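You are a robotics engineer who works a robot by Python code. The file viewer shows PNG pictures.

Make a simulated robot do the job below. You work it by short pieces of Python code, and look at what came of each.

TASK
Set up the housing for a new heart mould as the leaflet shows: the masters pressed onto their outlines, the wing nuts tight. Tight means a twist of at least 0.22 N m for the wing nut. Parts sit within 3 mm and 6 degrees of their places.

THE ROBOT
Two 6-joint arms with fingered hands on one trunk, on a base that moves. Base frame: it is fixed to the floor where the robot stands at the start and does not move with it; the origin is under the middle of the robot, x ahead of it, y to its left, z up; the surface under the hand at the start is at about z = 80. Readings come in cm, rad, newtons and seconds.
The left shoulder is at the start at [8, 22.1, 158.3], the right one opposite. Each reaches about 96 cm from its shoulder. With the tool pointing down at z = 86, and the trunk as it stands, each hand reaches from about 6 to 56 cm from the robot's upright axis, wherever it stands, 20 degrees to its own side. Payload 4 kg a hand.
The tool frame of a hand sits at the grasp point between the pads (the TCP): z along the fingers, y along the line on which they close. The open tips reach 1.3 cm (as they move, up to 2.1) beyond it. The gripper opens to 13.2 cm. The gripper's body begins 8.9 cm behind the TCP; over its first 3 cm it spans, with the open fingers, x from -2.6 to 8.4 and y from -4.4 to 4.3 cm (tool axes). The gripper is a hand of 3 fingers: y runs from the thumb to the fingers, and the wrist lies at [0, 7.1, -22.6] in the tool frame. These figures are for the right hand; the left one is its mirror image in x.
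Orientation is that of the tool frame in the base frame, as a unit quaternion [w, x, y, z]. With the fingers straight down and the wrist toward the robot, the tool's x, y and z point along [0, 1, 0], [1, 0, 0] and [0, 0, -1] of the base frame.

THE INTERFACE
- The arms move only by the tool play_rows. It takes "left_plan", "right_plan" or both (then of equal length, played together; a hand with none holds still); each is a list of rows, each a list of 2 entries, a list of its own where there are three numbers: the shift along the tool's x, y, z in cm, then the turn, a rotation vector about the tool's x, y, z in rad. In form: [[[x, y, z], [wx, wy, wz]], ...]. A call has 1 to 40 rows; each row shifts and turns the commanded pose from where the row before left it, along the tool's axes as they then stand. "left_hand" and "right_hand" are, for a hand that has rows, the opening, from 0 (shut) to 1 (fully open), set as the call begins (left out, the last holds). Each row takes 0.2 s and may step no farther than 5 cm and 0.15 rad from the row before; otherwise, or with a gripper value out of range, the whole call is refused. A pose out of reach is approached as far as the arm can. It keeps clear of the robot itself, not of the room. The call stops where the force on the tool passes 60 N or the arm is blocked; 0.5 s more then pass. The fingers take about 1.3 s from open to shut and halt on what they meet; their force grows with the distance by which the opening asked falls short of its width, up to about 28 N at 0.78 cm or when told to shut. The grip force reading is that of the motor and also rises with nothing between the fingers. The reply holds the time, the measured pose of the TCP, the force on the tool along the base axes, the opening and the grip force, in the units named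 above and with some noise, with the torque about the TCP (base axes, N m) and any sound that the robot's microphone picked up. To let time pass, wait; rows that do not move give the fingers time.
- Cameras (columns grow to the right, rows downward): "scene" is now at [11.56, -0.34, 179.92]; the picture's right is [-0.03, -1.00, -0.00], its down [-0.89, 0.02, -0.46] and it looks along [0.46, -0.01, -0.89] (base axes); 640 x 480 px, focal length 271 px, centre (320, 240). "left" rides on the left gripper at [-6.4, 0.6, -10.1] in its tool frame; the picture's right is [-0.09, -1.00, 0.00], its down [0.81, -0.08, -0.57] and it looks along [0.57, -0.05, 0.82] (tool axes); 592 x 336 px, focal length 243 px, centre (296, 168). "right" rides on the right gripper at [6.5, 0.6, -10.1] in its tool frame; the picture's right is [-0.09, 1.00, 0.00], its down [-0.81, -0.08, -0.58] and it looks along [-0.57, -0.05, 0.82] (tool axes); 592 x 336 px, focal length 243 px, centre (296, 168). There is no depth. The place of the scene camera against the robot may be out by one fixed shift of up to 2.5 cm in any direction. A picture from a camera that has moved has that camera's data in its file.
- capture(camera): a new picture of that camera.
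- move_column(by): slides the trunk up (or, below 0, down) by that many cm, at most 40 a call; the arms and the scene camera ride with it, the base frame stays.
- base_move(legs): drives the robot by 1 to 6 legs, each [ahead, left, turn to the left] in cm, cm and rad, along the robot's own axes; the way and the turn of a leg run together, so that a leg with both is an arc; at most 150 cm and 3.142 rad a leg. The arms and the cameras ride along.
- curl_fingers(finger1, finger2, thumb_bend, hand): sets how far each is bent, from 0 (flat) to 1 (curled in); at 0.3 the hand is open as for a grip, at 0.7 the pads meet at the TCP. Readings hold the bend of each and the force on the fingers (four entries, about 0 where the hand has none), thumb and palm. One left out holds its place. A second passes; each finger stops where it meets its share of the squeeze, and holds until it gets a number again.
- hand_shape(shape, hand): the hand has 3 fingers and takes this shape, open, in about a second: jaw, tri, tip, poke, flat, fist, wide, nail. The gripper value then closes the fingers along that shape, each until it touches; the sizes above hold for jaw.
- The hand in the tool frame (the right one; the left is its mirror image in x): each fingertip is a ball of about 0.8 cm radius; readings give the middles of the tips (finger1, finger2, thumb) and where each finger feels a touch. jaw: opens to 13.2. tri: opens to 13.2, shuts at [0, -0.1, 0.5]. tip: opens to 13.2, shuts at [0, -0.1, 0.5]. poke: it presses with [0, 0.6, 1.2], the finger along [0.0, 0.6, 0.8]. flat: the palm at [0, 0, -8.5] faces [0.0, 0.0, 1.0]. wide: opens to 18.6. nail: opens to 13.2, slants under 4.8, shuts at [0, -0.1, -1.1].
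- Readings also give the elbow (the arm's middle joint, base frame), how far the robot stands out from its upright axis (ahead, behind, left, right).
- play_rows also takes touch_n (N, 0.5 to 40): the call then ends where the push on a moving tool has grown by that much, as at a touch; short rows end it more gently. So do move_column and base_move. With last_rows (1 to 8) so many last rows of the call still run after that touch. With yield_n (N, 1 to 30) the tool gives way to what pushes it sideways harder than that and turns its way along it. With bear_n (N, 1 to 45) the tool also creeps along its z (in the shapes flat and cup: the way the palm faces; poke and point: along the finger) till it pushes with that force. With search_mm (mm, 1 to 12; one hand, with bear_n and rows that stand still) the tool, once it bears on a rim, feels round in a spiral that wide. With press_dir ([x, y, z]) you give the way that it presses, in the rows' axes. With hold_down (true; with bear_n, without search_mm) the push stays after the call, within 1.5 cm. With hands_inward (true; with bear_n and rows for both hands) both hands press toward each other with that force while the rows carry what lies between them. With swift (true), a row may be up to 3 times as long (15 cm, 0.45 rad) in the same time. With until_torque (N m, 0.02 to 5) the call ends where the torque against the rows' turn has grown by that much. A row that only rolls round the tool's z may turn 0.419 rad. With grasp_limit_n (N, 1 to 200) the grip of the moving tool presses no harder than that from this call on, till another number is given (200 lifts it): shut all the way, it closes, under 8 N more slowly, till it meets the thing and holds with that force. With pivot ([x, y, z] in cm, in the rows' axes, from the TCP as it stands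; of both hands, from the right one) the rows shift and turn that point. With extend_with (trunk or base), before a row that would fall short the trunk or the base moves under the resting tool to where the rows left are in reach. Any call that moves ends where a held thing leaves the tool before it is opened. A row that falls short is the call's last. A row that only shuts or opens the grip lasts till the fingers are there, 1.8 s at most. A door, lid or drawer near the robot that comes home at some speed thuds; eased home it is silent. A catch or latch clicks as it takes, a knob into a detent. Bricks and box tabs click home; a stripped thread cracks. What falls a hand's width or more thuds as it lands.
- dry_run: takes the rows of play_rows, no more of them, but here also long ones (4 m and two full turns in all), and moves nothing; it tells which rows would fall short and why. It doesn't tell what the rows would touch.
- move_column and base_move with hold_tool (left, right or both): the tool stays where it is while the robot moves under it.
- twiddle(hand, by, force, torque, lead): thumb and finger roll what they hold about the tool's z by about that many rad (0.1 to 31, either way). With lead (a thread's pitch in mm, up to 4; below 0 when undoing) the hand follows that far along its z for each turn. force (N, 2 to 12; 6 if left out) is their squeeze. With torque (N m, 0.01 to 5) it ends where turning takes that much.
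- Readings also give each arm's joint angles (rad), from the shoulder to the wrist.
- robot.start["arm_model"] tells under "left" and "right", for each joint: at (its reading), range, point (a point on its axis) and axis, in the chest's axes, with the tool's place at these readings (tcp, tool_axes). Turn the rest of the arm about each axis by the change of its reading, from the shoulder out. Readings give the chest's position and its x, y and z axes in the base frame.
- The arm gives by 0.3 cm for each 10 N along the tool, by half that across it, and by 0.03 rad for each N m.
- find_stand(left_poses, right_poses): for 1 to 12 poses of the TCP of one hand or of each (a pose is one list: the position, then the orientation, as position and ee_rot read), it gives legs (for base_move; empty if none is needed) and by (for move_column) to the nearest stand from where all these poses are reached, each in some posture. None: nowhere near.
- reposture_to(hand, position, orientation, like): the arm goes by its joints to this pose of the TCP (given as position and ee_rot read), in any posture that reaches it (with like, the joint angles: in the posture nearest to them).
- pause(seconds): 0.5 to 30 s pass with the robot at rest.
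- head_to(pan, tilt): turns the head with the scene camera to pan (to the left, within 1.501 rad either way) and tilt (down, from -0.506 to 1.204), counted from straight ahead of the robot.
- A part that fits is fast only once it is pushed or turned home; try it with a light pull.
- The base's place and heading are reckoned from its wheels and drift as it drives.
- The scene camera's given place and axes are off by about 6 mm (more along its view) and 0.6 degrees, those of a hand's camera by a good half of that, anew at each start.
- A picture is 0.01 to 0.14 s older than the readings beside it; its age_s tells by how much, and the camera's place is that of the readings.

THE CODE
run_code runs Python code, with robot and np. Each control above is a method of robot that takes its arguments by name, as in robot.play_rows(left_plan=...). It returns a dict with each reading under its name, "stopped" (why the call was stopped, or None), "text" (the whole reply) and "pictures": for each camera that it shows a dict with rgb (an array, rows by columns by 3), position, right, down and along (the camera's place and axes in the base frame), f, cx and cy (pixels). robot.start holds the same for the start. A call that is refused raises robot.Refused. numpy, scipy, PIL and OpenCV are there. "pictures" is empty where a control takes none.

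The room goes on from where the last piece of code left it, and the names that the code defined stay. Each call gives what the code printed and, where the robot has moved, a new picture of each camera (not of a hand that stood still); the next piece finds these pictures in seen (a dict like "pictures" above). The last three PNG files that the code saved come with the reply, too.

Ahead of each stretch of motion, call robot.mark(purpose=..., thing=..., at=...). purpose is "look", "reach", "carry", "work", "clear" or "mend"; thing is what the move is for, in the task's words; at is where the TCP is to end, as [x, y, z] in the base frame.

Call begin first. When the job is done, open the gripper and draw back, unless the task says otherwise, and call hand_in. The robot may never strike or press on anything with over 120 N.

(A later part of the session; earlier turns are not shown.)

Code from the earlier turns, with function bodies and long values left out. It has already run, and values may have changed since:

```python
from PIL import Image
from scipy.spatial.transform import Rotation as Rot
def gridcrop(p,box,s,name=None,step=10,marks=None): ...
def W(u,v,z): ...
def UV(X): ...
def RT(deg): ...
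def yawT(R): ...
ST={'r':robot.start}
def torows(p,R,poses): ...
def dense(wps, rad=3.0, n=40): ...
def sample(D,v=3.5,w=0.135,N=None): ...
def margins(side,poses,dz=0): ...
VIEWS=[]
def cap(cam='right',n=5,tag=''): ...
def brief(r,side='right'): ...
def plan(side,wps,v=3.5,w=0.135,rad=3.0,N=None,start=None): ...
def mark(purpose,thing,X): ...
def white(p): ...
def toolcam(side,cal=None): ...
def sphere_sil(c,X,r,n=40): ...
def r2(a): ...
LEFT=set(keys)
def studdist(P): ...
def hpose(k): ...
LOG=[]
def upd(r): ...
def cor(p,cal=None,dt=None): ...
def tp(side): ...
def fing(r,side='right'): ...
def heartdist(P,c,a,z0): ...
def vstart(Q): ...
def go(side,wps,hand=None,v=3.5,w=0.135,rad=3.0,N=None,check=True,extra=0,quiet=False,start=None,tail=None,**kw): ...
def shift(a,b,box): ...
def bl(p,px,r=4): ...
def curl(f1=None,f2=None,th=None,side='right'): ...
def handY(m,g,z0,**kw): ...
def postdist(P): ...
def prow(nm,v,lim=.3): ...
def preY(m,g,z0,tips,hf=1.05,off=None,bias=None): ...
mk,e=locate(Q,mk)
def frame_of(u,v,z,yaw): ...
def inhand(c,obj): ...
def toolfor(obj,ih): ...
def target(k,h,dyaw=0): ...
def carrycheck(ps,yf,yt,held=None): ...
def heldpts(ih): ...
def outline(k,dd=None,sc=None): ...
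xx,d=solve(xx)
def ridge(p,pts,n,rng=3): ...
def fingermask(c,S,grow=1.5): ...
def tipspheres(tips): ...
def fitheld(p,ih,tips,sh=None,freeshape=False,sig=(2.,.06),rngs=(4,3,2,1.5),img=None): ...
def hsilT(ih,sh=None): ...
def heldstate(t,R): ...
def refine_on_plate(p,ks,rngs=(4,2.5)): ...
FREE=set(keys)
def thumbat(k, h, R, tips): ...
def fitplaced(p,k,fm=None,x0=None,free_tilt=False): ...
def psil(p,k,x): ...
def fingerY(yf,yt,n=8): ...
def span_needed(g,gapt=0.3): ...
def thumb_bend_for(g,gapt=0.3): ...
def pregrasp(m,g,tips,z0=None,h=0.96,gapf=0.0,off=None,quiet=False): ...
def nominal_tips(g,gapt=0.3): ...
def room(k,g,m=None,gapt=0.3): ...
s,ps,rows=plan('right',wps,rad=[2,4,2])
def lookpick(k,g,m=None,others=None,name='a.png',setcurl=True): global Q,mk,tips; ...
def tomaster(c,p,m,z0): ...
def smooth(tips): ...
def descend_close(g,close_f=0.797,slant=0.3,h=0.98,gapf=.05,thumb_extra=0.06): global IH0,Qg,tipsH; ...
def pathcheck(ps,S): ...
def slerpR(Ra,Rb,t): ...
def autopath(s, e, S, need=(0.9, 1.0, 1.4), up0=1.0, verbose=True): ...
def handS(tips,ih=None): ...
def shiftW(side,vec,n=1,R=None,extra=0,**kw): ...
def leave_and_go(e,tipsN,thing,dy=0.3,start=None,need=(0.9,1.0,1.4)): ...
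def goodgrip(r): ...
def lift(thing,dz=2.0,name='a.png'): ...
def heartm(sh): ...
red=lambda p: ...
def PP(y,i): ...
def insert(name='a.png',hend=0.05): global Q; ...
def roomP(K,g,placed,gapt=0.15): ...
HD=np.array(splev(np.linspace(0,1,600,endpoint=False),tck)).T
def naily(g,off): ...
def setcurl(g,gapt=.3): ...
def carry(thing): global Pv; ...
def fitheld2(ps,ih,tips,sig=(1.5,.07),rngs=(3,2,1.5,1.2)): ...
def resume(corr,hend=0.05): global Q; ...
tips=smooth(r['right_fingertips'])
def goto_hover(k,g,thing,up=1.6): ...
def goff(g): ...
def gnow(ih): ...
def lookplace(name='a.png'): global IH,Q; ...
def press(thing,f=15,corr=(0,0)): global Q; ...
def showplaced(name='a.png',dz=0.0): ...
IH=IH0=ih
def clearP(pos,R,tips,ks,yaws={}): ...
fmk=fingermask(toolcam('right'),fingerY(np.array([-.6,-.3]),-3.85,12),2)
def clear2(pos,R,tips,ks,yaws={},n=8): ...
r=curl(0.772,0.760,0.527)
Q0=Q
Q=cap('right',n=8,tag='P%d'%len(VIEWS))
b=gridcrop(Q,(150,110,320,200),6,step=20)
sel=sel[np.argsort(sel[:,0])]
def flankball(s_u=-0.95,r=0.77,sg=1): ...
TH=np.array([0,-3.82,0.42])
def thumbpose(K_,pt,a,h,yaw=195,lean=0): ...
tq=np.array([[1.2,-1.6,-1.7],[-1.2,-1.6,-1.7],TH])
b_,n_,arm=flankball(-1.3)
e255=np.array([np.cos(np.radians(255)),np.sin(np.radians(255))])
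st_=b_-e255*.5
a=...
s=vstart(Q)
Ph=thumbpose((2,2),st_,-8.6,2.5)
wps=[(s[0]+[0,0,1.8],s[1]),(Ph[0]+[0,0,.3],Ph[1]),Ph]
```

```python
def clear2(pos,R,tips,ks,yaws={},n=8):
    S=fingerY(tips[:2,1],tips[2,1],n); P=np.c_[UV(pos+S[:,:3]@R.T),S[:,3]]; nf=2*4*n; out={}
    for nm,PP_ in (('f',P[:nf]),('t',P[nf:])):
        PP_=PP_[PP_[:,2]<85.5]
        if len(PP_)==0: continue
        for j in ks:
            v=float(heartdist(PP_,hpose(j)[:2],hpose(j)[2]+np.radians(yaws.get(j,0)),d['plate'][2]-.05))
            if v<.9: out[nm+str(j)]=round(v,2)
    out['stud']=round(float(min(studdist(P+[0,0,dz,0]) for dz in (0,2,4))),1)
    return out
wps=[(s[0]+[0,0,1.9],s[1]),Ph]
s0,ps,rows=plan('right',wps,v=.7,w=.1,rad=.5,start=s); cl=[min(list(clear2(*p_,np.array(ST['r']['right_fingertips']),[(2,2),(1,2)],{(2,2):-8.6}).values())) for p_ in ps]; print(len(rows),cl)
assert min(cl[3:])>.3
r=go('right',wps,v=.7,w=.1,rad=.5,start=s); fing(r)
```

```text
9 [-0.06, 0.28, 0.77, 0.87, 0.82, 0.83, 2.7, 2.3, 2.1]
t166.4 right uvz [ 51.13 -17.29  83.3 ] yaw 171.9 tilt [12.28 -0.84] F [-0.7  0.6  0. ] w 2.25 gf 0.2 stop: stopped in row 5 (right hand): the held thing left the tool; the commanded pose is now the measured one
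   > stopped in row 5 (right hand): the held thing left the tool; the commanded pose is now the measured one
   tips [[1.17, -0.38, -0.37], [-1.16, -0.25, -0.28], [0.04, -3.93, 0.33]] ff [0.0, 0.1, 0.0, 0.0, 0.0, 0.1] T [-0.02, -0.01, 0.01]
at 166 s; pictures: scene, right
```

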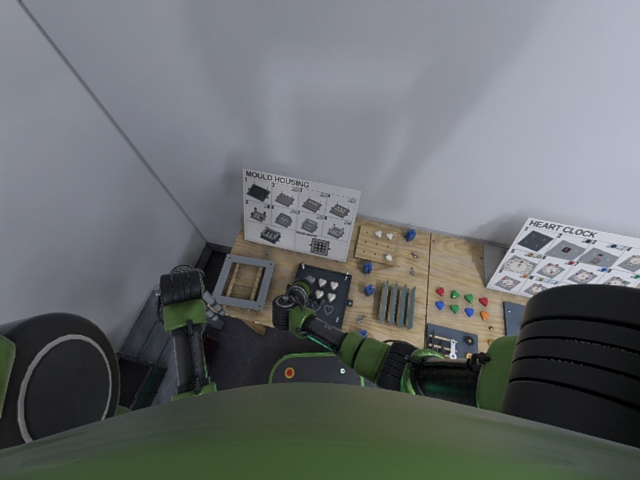

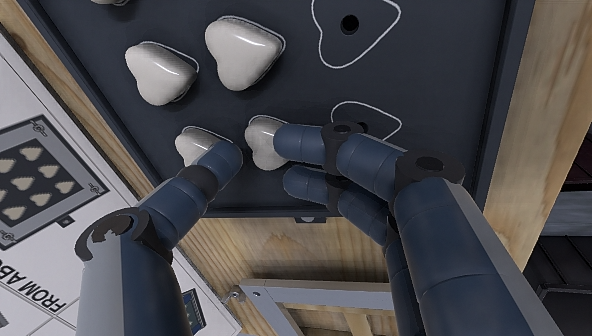

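```python
s=tp('right'); r=go('right',[(s[0]+[0,0,.6],s[1]),Ph],v=.7,w=.1,rad=.4,start=s)
r=curl(0.85,0.85,None)
def lookm(js,yaws,name='a.png',box=(130,20,310,200)):
    global Q
    Q=cap('right',n=8,tag='P%d'%len(VIEWS)); refine_on_plate(Q,FREE); t_=np.array(ST['r']['right_fingertips'])
    fm=fingermask(toolcam('right'),fingerY(t_[:2,1],t_[2,1],12),2); ms=[]; out={}
    for j in js:
        x,sl=fitplaced(Q,j,fm=fm,x0=[0,0,0,np.radians(yaws.get(j,0)),0,0]); ms.append(sl); out[j]=np.degrees(x[3])
    c=cor(Q); print('thumb uv h',(UV(c['t']+c['R']@TH)-[0,0,d['plate'][2]]).round(2))
    ms.append(sphere_sil(toolcam('right'),TH,.8)[0] if isinstance(sphere_sil(toolcam('right'),TH,.8),tuple) else sphere_sil(toolcam('right'),TH,.8))
    a=gridcrop(Q,box,4,step=20); b=gridcrop(Q,box,4,step=20,marks=ms); Image.fromarray(np.hstack([a,b])).save(name); return out
yw=lookm([(2,2),(2,1),(1,2),(1,1)],{(2,2):-8.6,(2,1):-13})
```

```text
t168.3 right uvz [ 52.25 -16.86  84.56] yaw 195.1 tilt [-0.32  0.16] F [-0.  -0.4  0.6] w 2.25 gf 0.1 stop: None
t169.6 right uvz [ 52.22 -16.87  84.56] yaw 195.0 tilt [-0.33  0.18] F [-0.2  0.3 -0.1] w 1.83 gf 0.1 stop: None
   > left_mean force: [0.12, -0.25, 0.17]
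   > right_mean force: [-0.09, 0.02, 0.06]
   tips [[1.13, -1.22, -1.2], [-1.08, -1.14, -1.12], [0.04, -3.93, 0.33]] ff [0.0, 0.1, 0.0, 0.1, 0.0, 0.1] T [0.01, 0.01, -0.04]
   bend [0.83, 0.82, 0.52]
plate fit: n 109 rms 0.14 dt [-0.15 -0.   -0.05]
placed (2, 2) off [ 0.04  0.07 -0.05] yaw -6.0 tilt [0.1 0. ] rms 0.22 n 101
placed (2, 1) off [ 0.04  0.05 -0.  ] yaw -11.3 tilt [0.1 0.1] rms 0.49 n 82
placed (1, 2) off [ 0.02  0.01 -0.27] yaw -1.3 tilt [ 0. -0.] rms 0.52 n 30
placed (1, 1) off [ 0.01 -0.01  0.09] yaw -0.5 tilt [-0.  0.] rms 0.49 n 75
thumb uv h [ 55.76 -15.84   2.39]
at 170 s; pictures: scene, right, a.png
```

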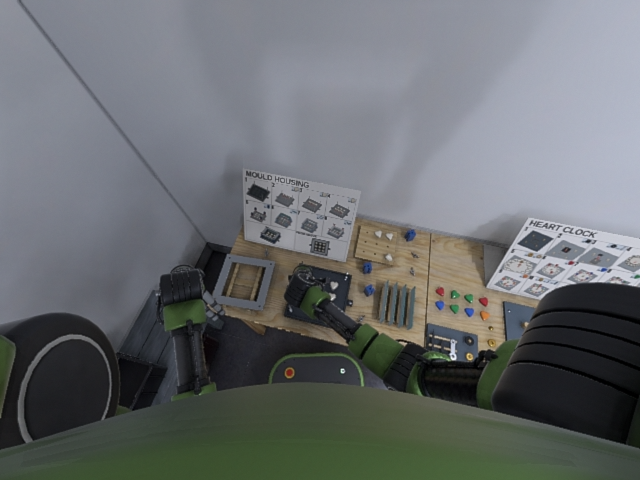

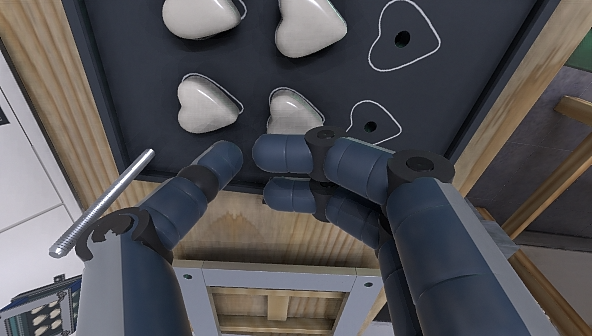

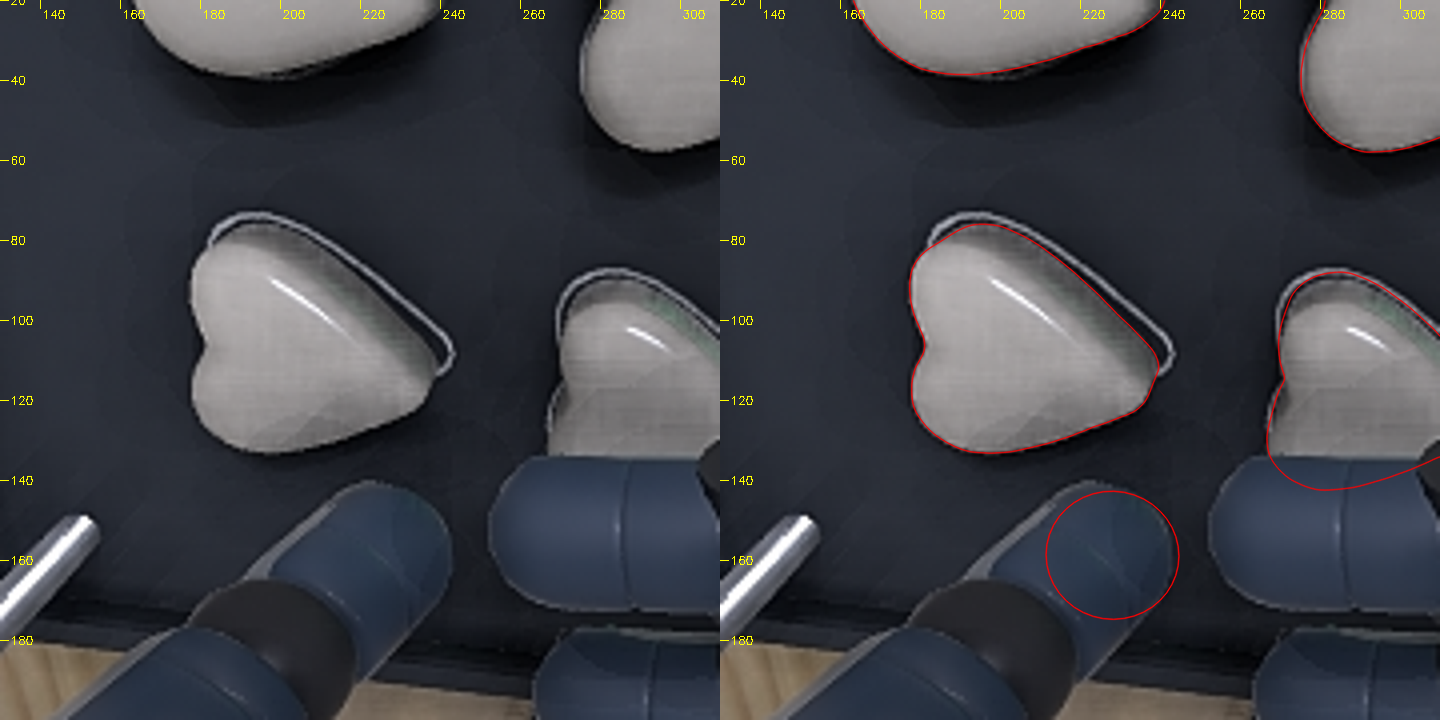

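```python
TH=np.array([0,-3.9,0.42]); K=(2,2)
s=vstart(Q); A_=thumbpose(K,st_,-7,1.14); B_=thumbpose(K,b_,-4,1.14)
r=go('right',[A_],v=.45,w=.05,rad=0,start=s,tail=(B_[0]-A_[0],.15),touch_n=5); fing(r); print(r['right_bend'])
yw=lookm([(2,2),(1,1)],{(2,2):-4})
```

```text
t171.8 right uvz [ 51.83 -17.56  83.37] yaw 195.0 tilt [ 0.41 -0.17] F [-0.2 -0.  -0.5] w 1.95 gf 0.1 stop: None
   tips [[1.24, -1.44, -1.7], [-1.2, -1.44, -1.61], [0.04, -3.93, 0.33]] ff [0.0, 0.0, 0.0, 0.0, 0.0, 0.1] T [0.0, 0.02, -0.01]
[0.85, 0.85, 0.52]
plate fit: n 100 rms 0.13 dt [-0.14  0.02 -0.06]
placed (2, 2) off [ 0.06 -0.01 -0.04] yaw -2.2 tilt [0.2 0. ] rms 0.27 n 82
placed (1, 1) off [-0.    0.   -0.01] yaw -1.4 tilt [-0.1  0. ] rms 0.32 n 86
thumb uv h [ 55.47 -16.5    1.23]
at 172 s; pictures: scene, right, a.png
```

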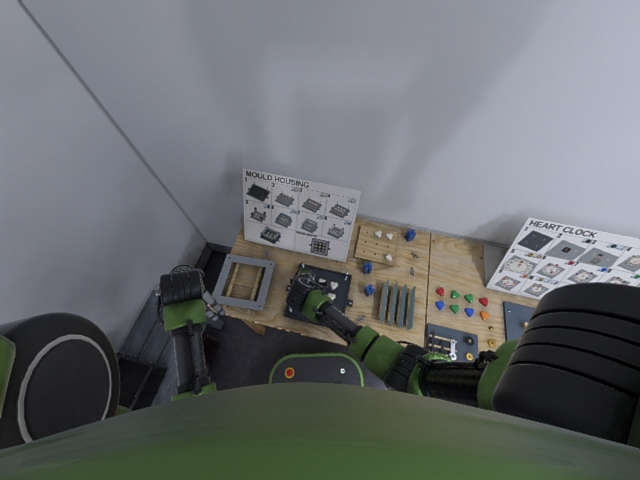

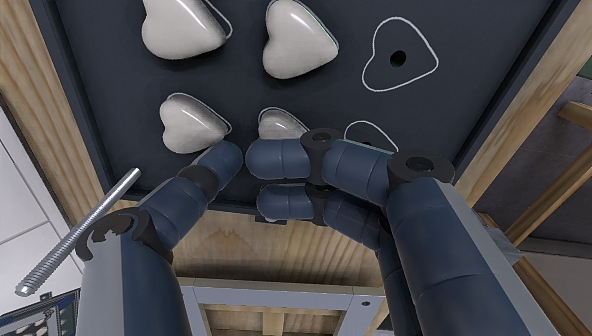

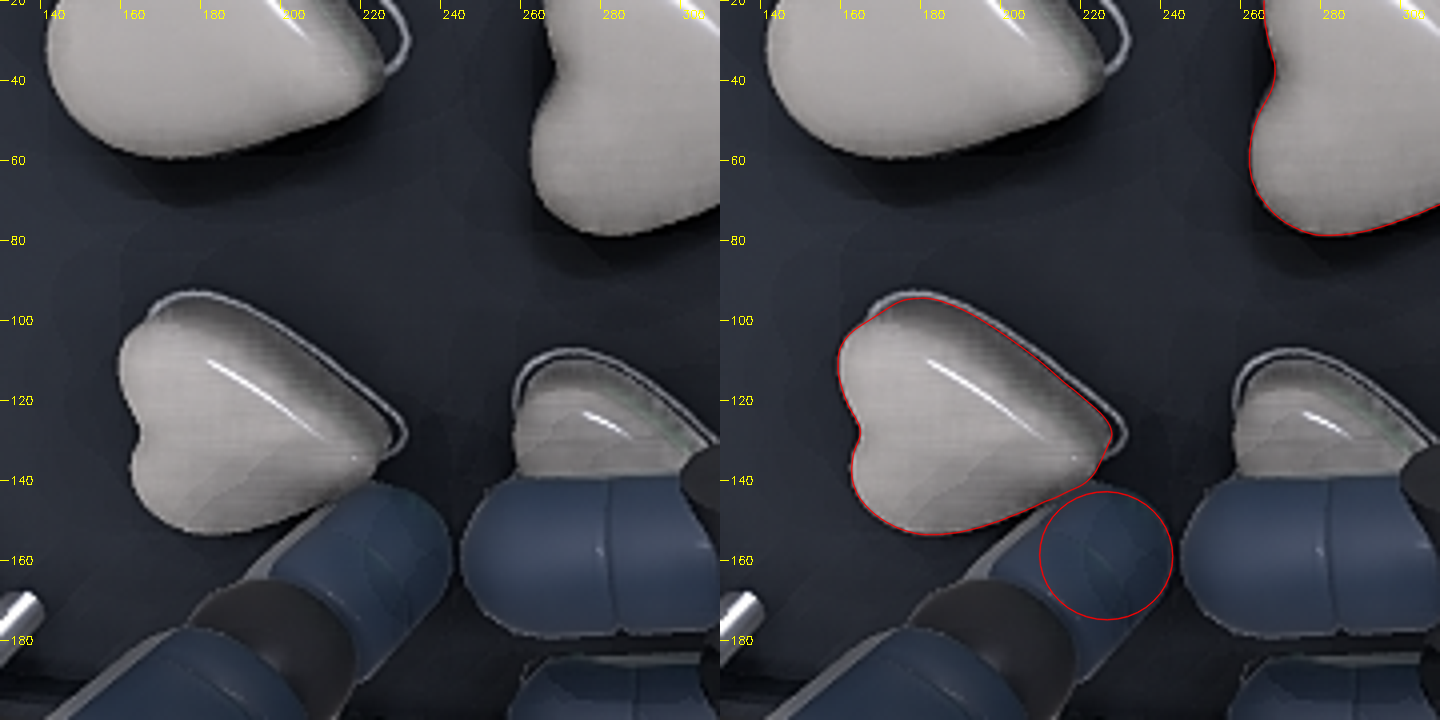

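```python
def presstop(K_,s,pre=[],f=13,yaw=195):
    hp=hpose(K_); R=s[1]; T_=np.array([0,-4.05,.42]); top=W(hp[0],hp[1],d['plate'][2]+2.6)-R@T_
    nb=W(*(r2(hp[2])@n_),0); p=s[0]+(sum(pre) if pre else 0); up=p+nb*.12; up[2]=top[2]
    ps=[(s[0]+sum(pre[:i+1]),R) for i in range(len(pre))]+([(p,R)] if pre else [])+[(p+nb*.1+[0,0,.3],R)]
    ps+=sample(dense([ps[-1],(up+[0,0,.15],R),(top+[0,0,.15],R),(top-[0,0,.2],R)],.35),.5,.1)
    rows=torows(*s,ps)+[[[float(x) for x in R.T@np.array([0,0,-.15])],[0,0,0]]]*8
    r=upd(robot.play_rows(right_plan=rows,touch_n=f)); brief(r); fing(r); print(len(rows),r['right_bend']); return r
mark('mend','master (back row, left)',W(*hpose(K)[:2],d['plate'][2]+2)-vstart(Q)[1]@TH)
r=presstop(K,vstart(Q),pre=[W(*e255,0)*.05])
yw=lookm([(2,2),(1,1),(1,2)],{(2,2):-1},box=(150,60,330,220))
```

```text
t176.2 right uvz [ 53.69 -18.48  84.35] yaw 194.7 tilt [ 1.17 -0.02] F [-0.3 -1.3  3.1] w 1.86 gf 1.4 stop: stopped in row 20 (right hand): the force on the tool changed by as much as was asked; the commanded pose now lies on the row's line, as far along as the tool got
   > right_touch: [-, -, [-0.2, -4.26, 1.44]]
   > heard: snap
   > stopped in row 20 (right hand): the force on the tool changed by as much as was asked; the commanded pose now lies on the row's line, as far along as the tool got
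   tips [[1.24, -1.44, -1.7], [-1.2, -1.44, -1.61], [-0.01, -3.83, 0.39]] ff [0.1, 0.0, 0.0, 0.0, 2.8, 0.0] T [0.04, -0.12, -0.05]
20 [0.85, 0.85, 0.53]
plate fit: n 97 rms 0.14 dt [-0.09  0.01 -0.11]
placed (2, 2) off [-0.    0.01  0.02] yaw -3.6 tilt [-0. -0.] rms 0.25 n 37
placed (1, 1) off [-0.    0.01 -0.01] yaw -1.4 tilt [-0. -0.] rms 0.28 n 100
placed (1, 2) off [ 0. -0. -0.] yaw 2.6 tilt [0. 0.] rms 0.31 n 4
thumb uv h [ 57.39 -17.46   2.22]
at 176 s; pictures: scene, right, a.png
```

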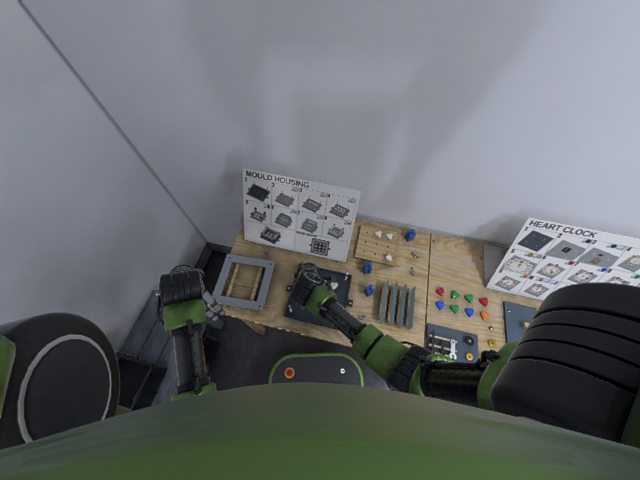

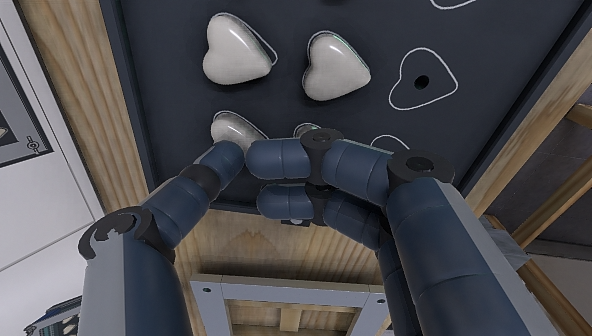

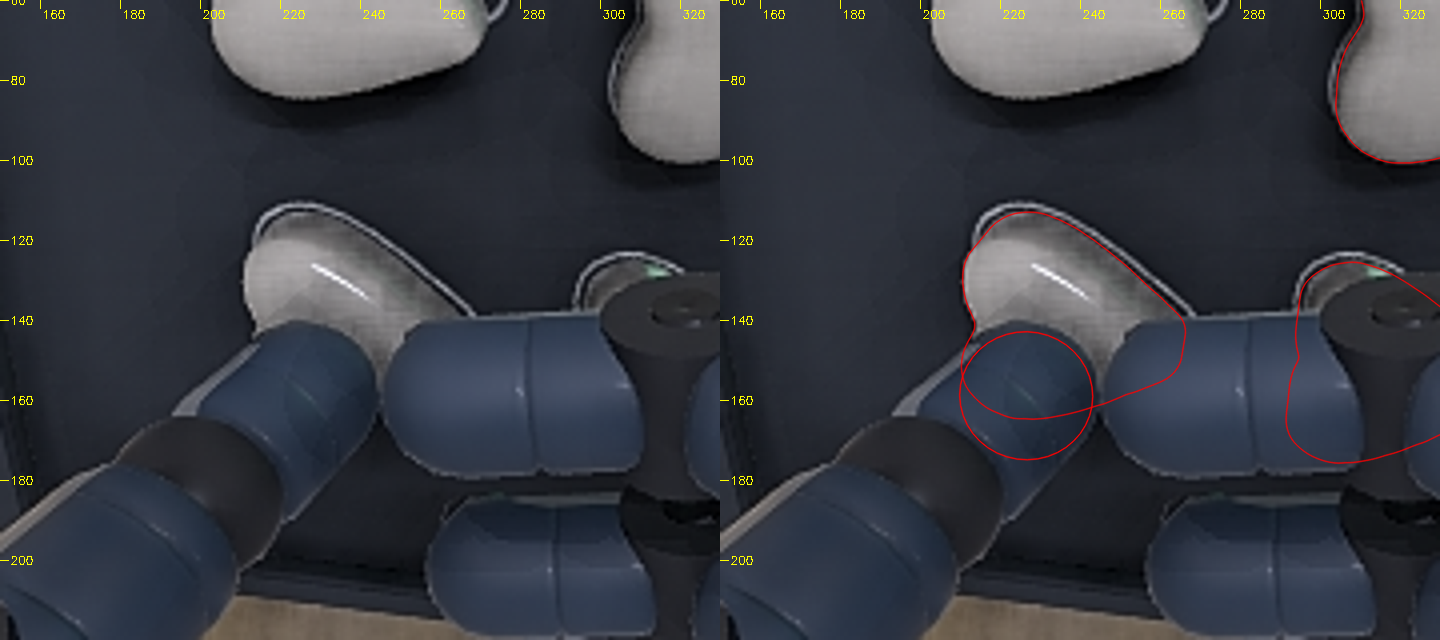

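```python
K=(2,1); s=vstart(Q); H_=thumbpose(K,st_,-12,2.75); A_=thumbpose(K,st_,-12,1.25); M_=thumbpose(K,b_,-9,1.25); B_=thumbpose(K,b_,-5,1.25)
mark('mend','master (back row, middle)',B_[0])
ps=sample(dense([s,(s[0]+[0,0,.7],H_[1]),H_,(A_[0]+[0,0,.7],A_[1])],.4),.9,.1)+[(A_[0]+[0,0,.3],A_[1]),A_]
ps+=sample(dense([A_,M_,B_],0),.15,.1)
print([min(list(clear2(*p_,tq,[(2,2),(1,2),(1,1),(2,1)],{(2,1):-12}).values())) for p_ in ps])
r=upd(robot.play_rows(right_plan=torows(*s,ps),touch_n=6)); brief(r); fing(r)
yw=lookm([(2,1),(1,1)],{(2,1):-5}); print(UV(B_[0]+B_[1]@TH))
```

```text
[0.58, 0.84, 0.88, 4.4, 5.1, 0.87, 0.71, 0.5, 0.38, 0.34, 0.26, 0.18, 0.11, 0.03, -0.01, -0.02]
t180.3 right uvz [ 52.12 -21.94  83.54] yaw 195.1 tilt [-0.84  0.05] F [ 0.1 -0.3 -0.6] w 1.96 gf 0.2 stop: None
   > right_touch: [-, -, [0.62, -4.58, 0.84]]
   tips [[1.24, -1.44, -1.7], [-1.2, -1.44, -1.61], [-0.02, -3.98, 0.34]] ff [0.0, 0.1, 0.1, 0.0, 0.4, 0.0] T [0.01, -0.01, 0.02]
plate fit: n 101 rms 0.13 dt [-0.18 -0.11 -0.18]
placed (2, 1) off [ 0.05 -0.05 -0.01] yaw 4.5 tilt [ 0.2 -0.1] rms 0.30 n 93
placed (1, 1) off [-0.01  0.01  0.01] yaw -1.5 tilt [0. 0.] rms 0.51 n 30
thumb uv h [ 55.68 -20.99   1.2 ]
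[ 55.74096467 -20.87282423  82.93007379]
at 180 s; pictures: scene, right, a.png
```

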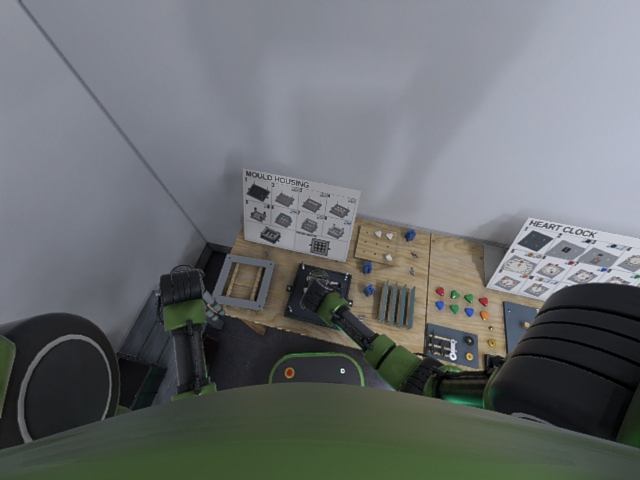

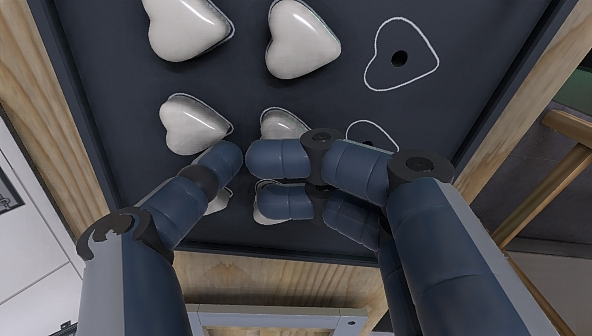

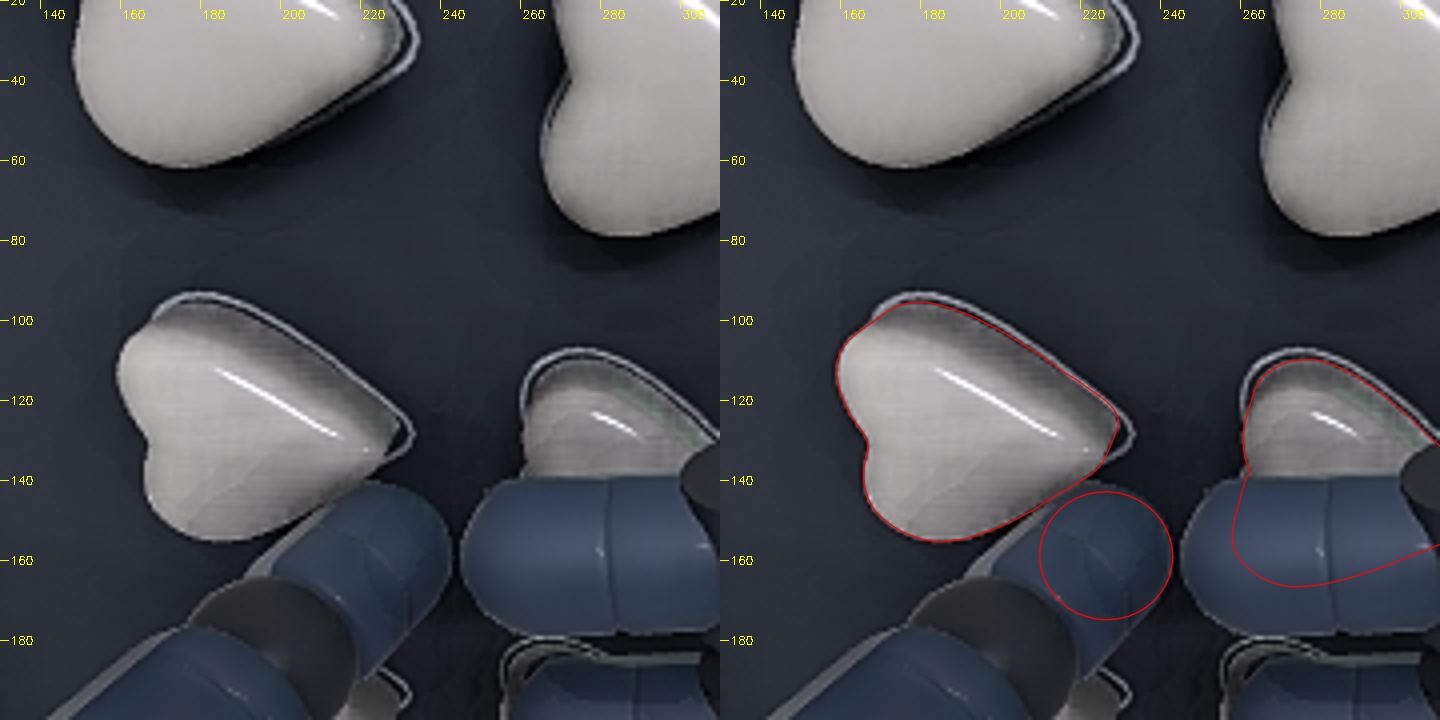

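```python
r=presstop(K,vstart(Q))
yw=lookm([(2,1),(2,0),(1,0)],{(2,1):3},box=(150,60,330,220))
```

```text
t184.1 right uvz [ 53.75 -23.1   84.37] yaw 195.0 tilt [-0.    0.01] F [-0.1 -1.3  2.9] w 1.87 gf 1.9 stop: stopped in row 17 (right hand): the force on the tool changed by as much as was asked; the commanded pose now lies on the row's line, as far along as the tool got
   > right_touch: [-, -, [0.04, -4.19, 1.35]]
   > heard: snap
   > stopped in row 17 (right hand): the force on the tool changed by as much as was asked; the commanded pose now lies on the row's line, as far along as the tool got
   tips [[1.24, -1.44, -1.7], [-1.2, -1.44, -1.61], [-0.08, -3.84, 0.42]] ff [0.1, 0.0, 0.1, 0.0, 3.2, 0.1] T [0.06, -0.13, -0.04]
18 [0.85, 0.85, 0.53]
plate fit: n 91 rms 0.12 dt [-0.17  0.05 -0.05]
placed (2, 1) off [-0.    0.02  0.04] yaw 2.4 tilt [-0. -0.] rms 0.32 n 43
placed (2, 0) off [-0.01  0.    0.06] yaw 1.6 tilt [-0. -0.] rms 0.39 n 98
placed (1, 0) off [0.   0.01 0.01] yaw -0.2 tilt [ 0. -0.] rms 0.25 n 101
thumb uv h [ 57.36 -22.     2.21]
at 184 s; pictures: scene, right, a.png
```

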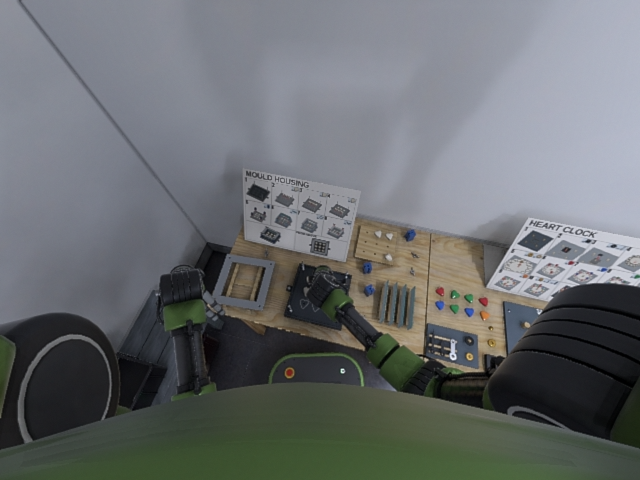

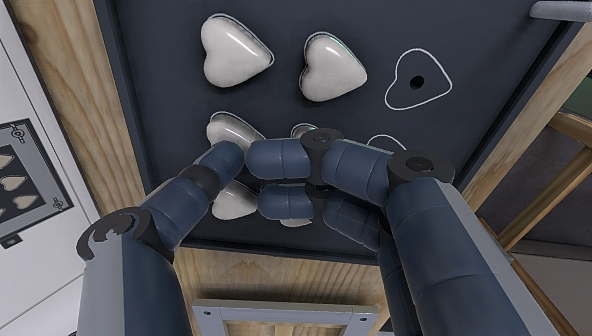

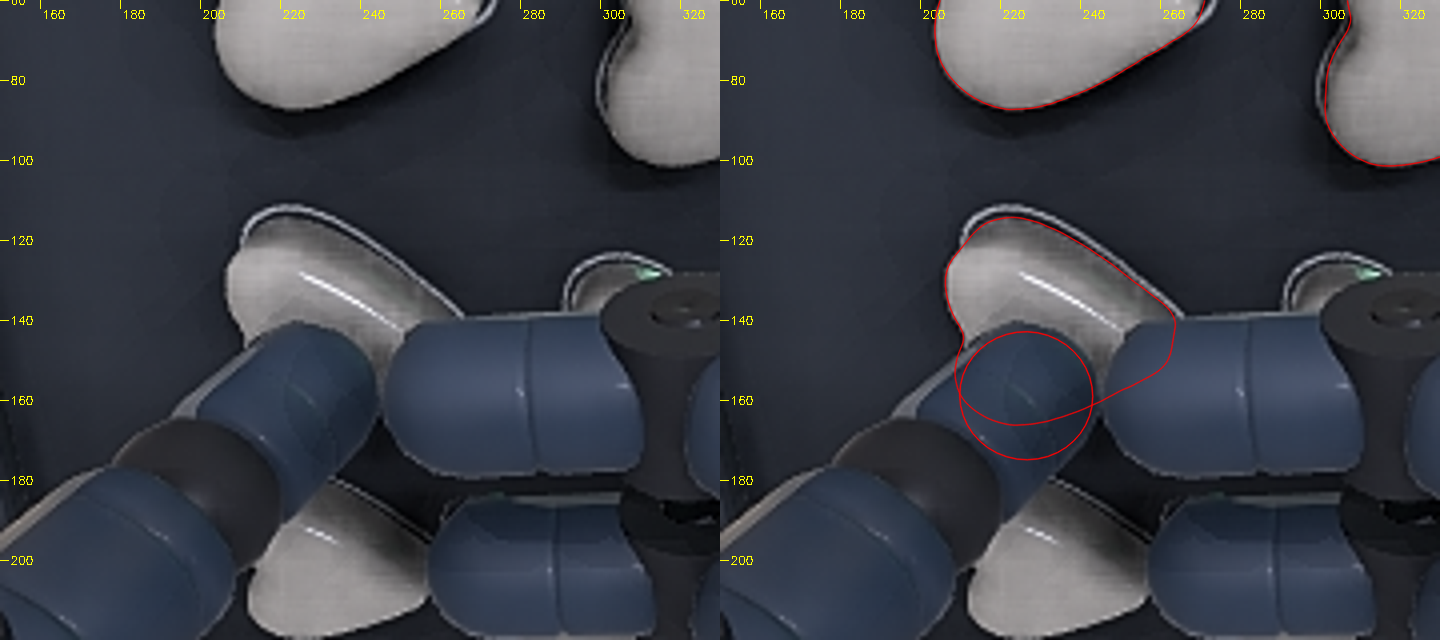

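```python
import io,contextlib
Pm=[v for v in VIEWS if v['tag'].startswith('P') and v['cam']=='right' and 'dt' in v]
fmA=fingermask(toolcam('right'),np.vstack([fingerY(np.array([-.6,-.3]),-3.9,12),fingerY(np.array([-1.45,-1.45]),-3.9,12)]),3)
def quiet(f,*a,**k):
    with contextlib.redirect_stdout(io.StringIO()) as b: o=f(*a,**k)
    return o,b.getvalue()
for v in Pm[-16:]:
    out=[]
    for j in [(2,0),(2,1),(2,2),(1,0),(1,1),(1,2)]:
        sl=psil(v,j,[0,0,0,0])
        if sl[:,0].min()<4 or sl[:,1].min()<4 or sl[:,0].max()>588 or sl[:,1].max()>330: continue
        try: (x,_),t_=quiet(fitplaced,v,j,fm=fmA,x0=[0,0,0,-.2 if (j==(2,1) and 70<int(v['tag'][1:])<78) else 0,0,0])
        except Exception as e: continue
        n=int(t_.split()[-1])
        if n>=60: out.append('%s %.1f (%d)'%(j,np.degrees(x[3]),n))
    print(v['tag'],round(yawT(v['R'])%360),out)
```

```text
code64:25: RuntimeWarning: invalid value encountered in scalar divide
  print('placed',k,'off',x[:3].round(2),'yaw %.1f'%np.degrees(x[3]),'tilt',np.degrees(x[4:]).round(1),'rms %.2f n %d'%(np.sqrt((o.fun[:len(w)]**2).sum()/((w*.6)**2).sum()),(w>0).sum()))
P57 114 []
P58 114 ['(2, 0) 2.9 (69)']
P59 113 ['(2, 0) 1.4 (70)']
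P60 114 ['(2, 0) 1.1 (70)']
P61 113 ['(2, 0) 1.5 (71)']
P65 168 ['(2, 0) 1.5 (76)', '(1, 0) 0.1 (84)']
P66 168 ['(2, 0) 0.8 (72)', '(1, 0) 0.2 (87)']
P67 168 ['(2, 0) 1.3 (73)', '(1, 0) 0.2 (80)']
P72 171 ['(2, 1) -11.4 (79)', '(1, 1) -1.6 (89)']
P73 172 ['(2, 1) -11.4 (66)', '(1, 1) -1.0 (83)']
P74 172 ['(2, 1) -11.4 (71)', '(1, 1) -1.2 (82)']
P75 195 ['(2, 2) -6.0 (103)']
P76 195 ['(2, 2) -2.3 (76)']
P77 195 ['(2, 1) -11.0 (94)', '(1, 1) -1.4 (100)']
P78 195 ['(2, 1) 4.5 (88)']
P79 195 ['(2, 0) 1.6 (98)', '(1, 0) -0.2 (101)']
at 184 s; pictures: none, as the robot has not moved
```

```python
placed=[(2,0),(2,1),(2,2),(1,0),(1,1),(1,2)]
def roomP2(K_,g_2,pl,gapt=.3):
    tp_=nominal_tips(g_2,gapt); pos,R=pregrasp(hpose(K_),g_2,tp_,z0=d['plate'][2],quiet=True,gapf=.1)
    return clear2(pos,R,tp_,pl),margins('right',[(pos,R)]),margins('right',[(pos+[0,0,3],R)])
for g_2 in (113,118,122,125,130,135,140): print('FR',g_2,roomP2((0,0),g_2,placed),room((2,0),g_2))
for g_2 in (113,118,122,125,130,135): print('FM',g_2,roomP2((0,1),g_2,placed+[(0,0)]),room((2,1),g_2))
for g_2 in (100,105,110,120,130,140,150,155,160,163,166,170,190,195,200,205,210,215,220,225,235): print('FL',g_2,roomP2((0,2),g_2,placed+[(0,0),(0,1)]))
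```

```text
FR 113 ({'stud': 3.4}, [0.17], [0.09]) ({(2, 1): -0.26}, [0.3])
FR 118 ({'stud': 3.5}, [0.21], [0.12]) ({(2, 1): -0.05}, [0.48])
FR 122 ({'stud': 3.6}, [0.23], [0.15]) ({(2, 1): 0.16}, [0.57])
FR 125 ({'stud': 3.6}, [0.26], [0.18]) ({(2, 1): 0.35}, [0.62])
FR 130 ({'stud': 3.4}, [0.29], [0.22]) ({(2, 1): 0.66}, [0.69])
FR 135 ({'stud': 3.2}, [0.34], [0.27]) ({(2, 1): 0.88}, [0.74])
FR 140 ({'stud': 3.0}, [0.38], [0.31]) ({}, [0.78])
FM 113 ({'t(0, 0)': 0.08, 'stud': 1.5}, [0.19], [0.09]) ({}, [0.31])
FM 118 ({'t(0, 0)': 0.22, 'stud': 1.4}, [0.22], [0.12]) ({}, [0.48])
FM 122 ({'t(0, 0)': 0.33, 'stud': 1.2}, [0.24], [0.15]) ({}, [0.56])
FM 125 ({'t(0, 0)': 0.4, 'stud': 1.2}, [0.26], [0.17]) ({}, [0.61])
FM 130 ({'t(0, 0)': 0.53, 'stud': 1.3}, [0.29], [0.21]) ({}, [0.68])
FM 135 ({'t(0, 0)': 0.74, 'stud': 1.6}, [0.33], [0.25]) ({}, [0.72])
FL 100 ({'t(0, 1)': -0.27, 'stud': 0.6}, [0.3], [0.09])
FL 105 ({'t(0, 1)': -0.2, 'stud': 0.1}, [0.27], [0.1])
FL 110 ({'t(0, 1)': -0.04, 'stud': -0.3}, [0.26], [0.12])
FL 120 ({'t(0, 1)': 0.28, 'stud': -1.1}, [0.28], [0.16])
FL 130 ({'t(0, 1)': 0.53, 'stud': -0.4}, [0.32], [0.22])
FL 140 ({'stud': -0.7}, [0.38], [0.3])
FL 150 ({'t(1, 2)': 0.62, 'stud': -1.0}, [0.47], [0.39])
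FL 155 ({'t(1, 2)': 0.41, 'stud': -0.5}, [0.51], [0.44])
FL 160 ({'t(1, 2)': 0.29, 'stud': -0.0}, [0.56], [0.5])
FL 163 ({'t(1, 2)': 0.22, 'stud': 0.2}, [0.6], [0.53])
FL 166 ({'t(1, 2)': 0.11, 'stud': 0.5}, [0.63], [0.57])
FL 170 ({'t(1, 2)': -0.03, 'stud': 0.7}, [0.68], [0.62])
FL 190 ({'t(1, 2)': -0.03, 'stud': 1.7}, [0.78], [0.78])
FL 195 ({'t(1, 2)': 0.14, 'stud': 1.9}, [0.8], [0.8])
FL 200 ({'t(1, 2)': 0.29, 'stud': 2.1}, [0.82], [0.82])
FL 205 ({'t(1, 2)': 0.41, 'stud': 2.4}, [0.85], [0.85])
FL 210 ({'t(1, 2)': 0.62, 'stud': 2.6}, [0.88], [0.88])
FL 215 ({'f(0, 1)': 0.74, 't(1, 2)': 0.84, 'stud': 2.8}, [0.92], [0.89])
FL 220 ({'f(0, 1)': 0.51, 'stud': 3.0}, [0.91], [0.79])
FL 225 ({'f(0, 1)': 0.25, 'stud': 3.2}, [0.72], [0.61])
FL 235 ({'f(0, 1)': -0.24, 'stud': 3.6}, [0.11], [0.06])
at 184 s; pictures: none, as the robot has not moved
```

```python
g=127; k=(2,0); thing='master (front row, right)'
r=goto_hover(k,g,thing,up=1.0)
r=setcurl(g)
lookpick(k,g,setcurl=False); P=pregrasp(mk,g,smooth(tips),gapf=.05,h=1.0)
```

```text
path 36 cm, rows 14, clear [1.  4.6 4.1] [[59.3, -27.0, 89.0], [67.7, -32.7, 89.0], [76.1, -38.5, 89.0], [81.6, -42.4, 84.3]]
t187.3 right uvz [ 81.65 -42.47  83.89] yaw 148.5 tilt [ 7.9  -5.35] F [ 0.2 -0.5 -0.2] w 1.98 gf 0.1 stop: None
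t188.6 right uvz [ 81.67 -42.47  83.91] yaw 148.5 tilt [ 7.96 -5.39] F [-0.4 -0.3 -0.2] w 2.97 gf 0.1 stop: None
   > left_mean force: [-0.03, 0.14, 0.03]
   > right_mean force: [0.2, 0.08, 0.23]
   tips [[1.25, -0.66, -0.83], [-1.19, -0.62, -0.68], [0.06, -4.77, 0.49]] ff [0.1, 0.0, 0.0, 0.0, 0.1, 0.0] T [-0.01, -0.01, 0.0]
   bend [0.79, 0.79, 0.46]
dt [0.01 0.02 0.08] master off [-0.03 -0.02] turn 20.3 (was 21.3) n [51, 0]
lean 15.5 thumb gap 0.05 dy wanted 0.17 is -0.04
at 189 s; pictures: scene, right, a.png
```

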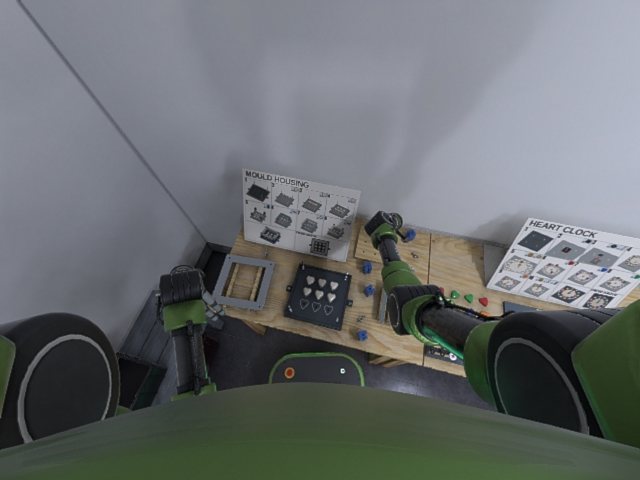

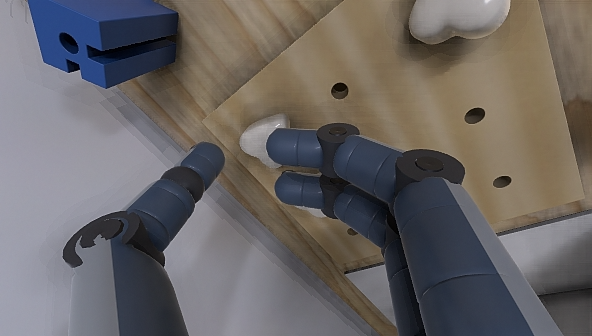

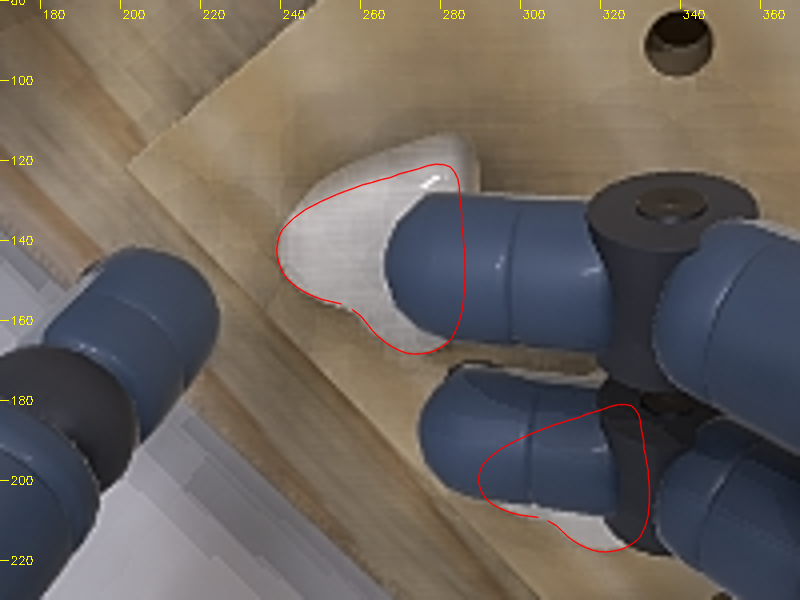

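```python
r=upd(robot.capture(camera='right')); fing(r); print(r['right_bend'])
lookpick(k,g,setcurl=False,name=None); P=pregrasp(mk,g,smooth(tips),gapf=.05,h=1.0)
assert abs(tips[:2,1].mean()+.42)<.15
r=descend_close(g,slant=.2,h=1.0,gapf=.05)
if goodgrip(r): lift(thing)
else: print('not good')
```

```text
Traceback (most recent call last):
  File "code127", line 1, in <module>
    r=upd(robot.capture(camera='right')); fing(r); print(r['right_bend'])
                                          ~~~~^^^
  File "code36", line 7, in fing
    def fing(r,side='right'): print('   tips',r[side+'_fingertips'],'ff',r[side+'_finger forces'],'T',r[side+'_wrist_torque'])
                                              ~^^^^^^^^^^^^^^^^^^^^
KeyError: 'right_fingertips'
at 189 s; pictures: none, as the robot has not moved
```

```python
LOG.pop(); r=upd(robot.pause(seconds=0.5)); fing(r); print(r['right_bend'])
lookpick(k,g,setcurl=False,name=None); P=pregrasp(mk,g,smooth(tips),gapf=.05,h=1.0)
assert abs(tips[:2,1].mean()+.42)<.15
r=descend_close(g,slant=.2,h=1.0,gapf=.05)
if goodgrip(r): lift(thing)
else: print('not good')
```

```text
tips [[1.24, -0.5, -0.55], [-1.2, -0.51, -0.49], [0.06, -4.77, 0.49]] ff [0.0, 0.0, 0.1, 0.1, 0.1, 0.1] T [0.04, 0.04, 0.02]
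[0.78, 0.78, 0.46]
dt [0.01 0.02 0.09] master off [-0.02 -0.01] turn 20.5 (was 21.3) n [51, 6]
lean 12.0 thumb gap 0.13 dy wanted 0.17 is 0.01
lean 12.0 thumb gap 0.13 dy wanted 0.17 is 0.01
t191.1 right uvz [ 81.67 -42.38  81.79] yaw 147.7 tilt [10.02 -6.41] F [-0.   1.6  2.6] w 3.1 gf 1.1 stop: None
   > right_touch: [[1.2, -0.36, 0.28], -, -]
t192.1 right uvz [ 81.68 -42.37  81.88] yaw 147.5 tilt [10.2  -6.54] F [ 0.3 -1.   2.8] w 2.62 gf 7.6 stop: None
   > left_mean force: [-0.1, 0.17, -0.19]
   > right_mean force: [-0.58, -0.35, 3.2]
   > right_touch: [[0.77, -1.09, 0.05], [-0.72, -1.08, 0.12], [-0.09, -4.12, 0.72]]
   tips [[1.18, -0.56, -0.6], [-1.27, -0.65, -0.68], [-0.03, -4.43, 0.41]] ff [2.1, 3.2, 0.0, 0.1, 8.9, 0.0] T [-0.04, -0.16, -0.05]
   bend [0.78, 0.79, 0.49]
   contacts in master frame [[-1.41, 0.42, 0.57], [-0.22, 1.31, 0.5], [1.15, -1.54, 0.55]]
t193.3 right uvz [ 81.68 -42.34  83.81] yaw 147.5 tilt [ 9.93 -6.37] F [-0.4 -0.4  0.6] w 2.54 gf 6.8 stop: None
   > right_touch: [[0.67, -0.99, -0.03], [-0.74, -0.95, 0.09], [-0.08, -3.76, 0.3]]
   tips [[1.16, -0.43, -0.62], [-1.13, -0.53, -0.63], [0.02, -4.27, 0.42]] ff [3.4, 3.9, 0.1, 0.0, 7.3, 0.0] T [-0.03, -0.02, -0.02]
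at 193 s; pictures: scene, right, a.png
```

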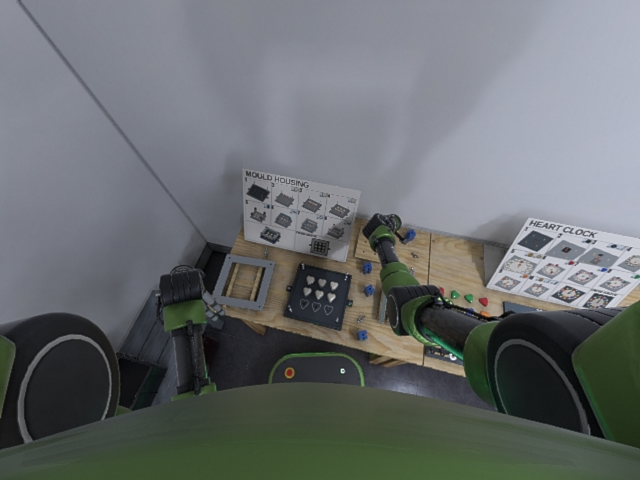

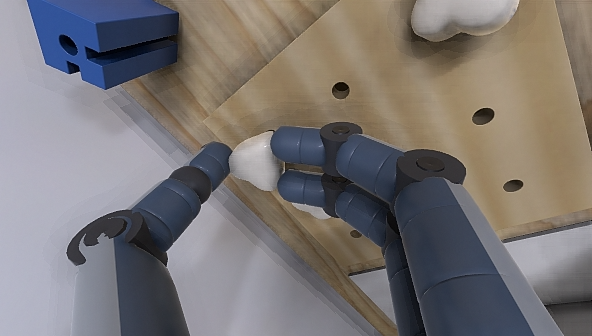

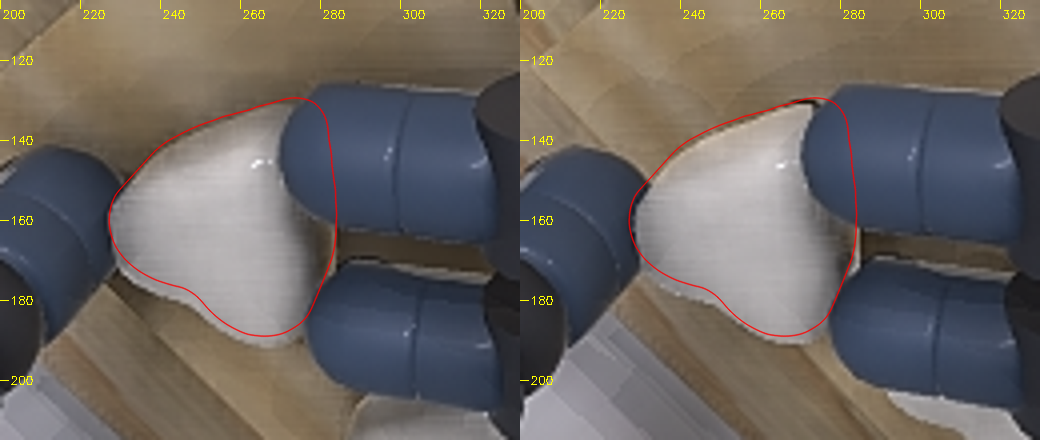

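```python
Ql=VIEWS[-1]; tipsH=np.array(ST['r']['right_fingertips']); ih=fitheld2([(white(Ql)*2,1)],(IH0[0]+IH0[1][:,2]*0.1,IH0[1]),tipsH)
print('g now',gnow(ih))
LEFT.discard(k); IH=IH0=ih; K=(0,0)
r=carry(thing)
```

```text
held: shift [-0.18  0.02  0.26] rot [-1.7  7.2  5.4] rms 0.15 n [57] peg in tool [ 0.03 -2.08  0.48]
g now 119.89787819031379
path 41 cm, rows 15, clear [1.  1.  6.4] [[74.8, -38.9, 87.0], [63.2, -36.3, 87.0], [47.4, -24.9, 86.0], [47.4, -24.9, 84.6]]
t196.8 right uvz [ 47.17 -24.88  84.62] yaw 120.6 tilt [13.61 -8.7 ] F [-1.   0.2  0.6] w 2.5 gf 6.6 stop: None
   > right_touch: [[0.64, -1.13, -0.03], [-0.65, -0.91, 0.05], [-0.08, -3.66, 0.25]]
   tips [[1.15, -0.62, -0.53], [-1.13, -0.53, -0.63], [0.02, -4.27, 0.42]] ff [3.4, 3.6, 0.1, 0.0, 6.8, 0.1] T [-0.02, 0.01, 0.0]
plate fit: n 41 rms 0.12 dt [ 0.01  0.07 -0.03]
held: shift [-0.01 -0.02  0.05] rot [-2.2  0.   0.7] rms 0.18 n [40] peg in tool [ 0.04 -2.1   0.44]
held: shift [-0.01  0.01  0.01] rot [-0.5 -0.  -0.1] rms 0.23 n [41, 61] peg in tool [ 0.03 -2.07  0.46]
('off', array([-0.2 ,  0.09]), 'h 2.98', 'yaw -0.4', 'tilt', array([-0.1,  0.3]))
at 197 s; pictures: scene, right, a.png
```

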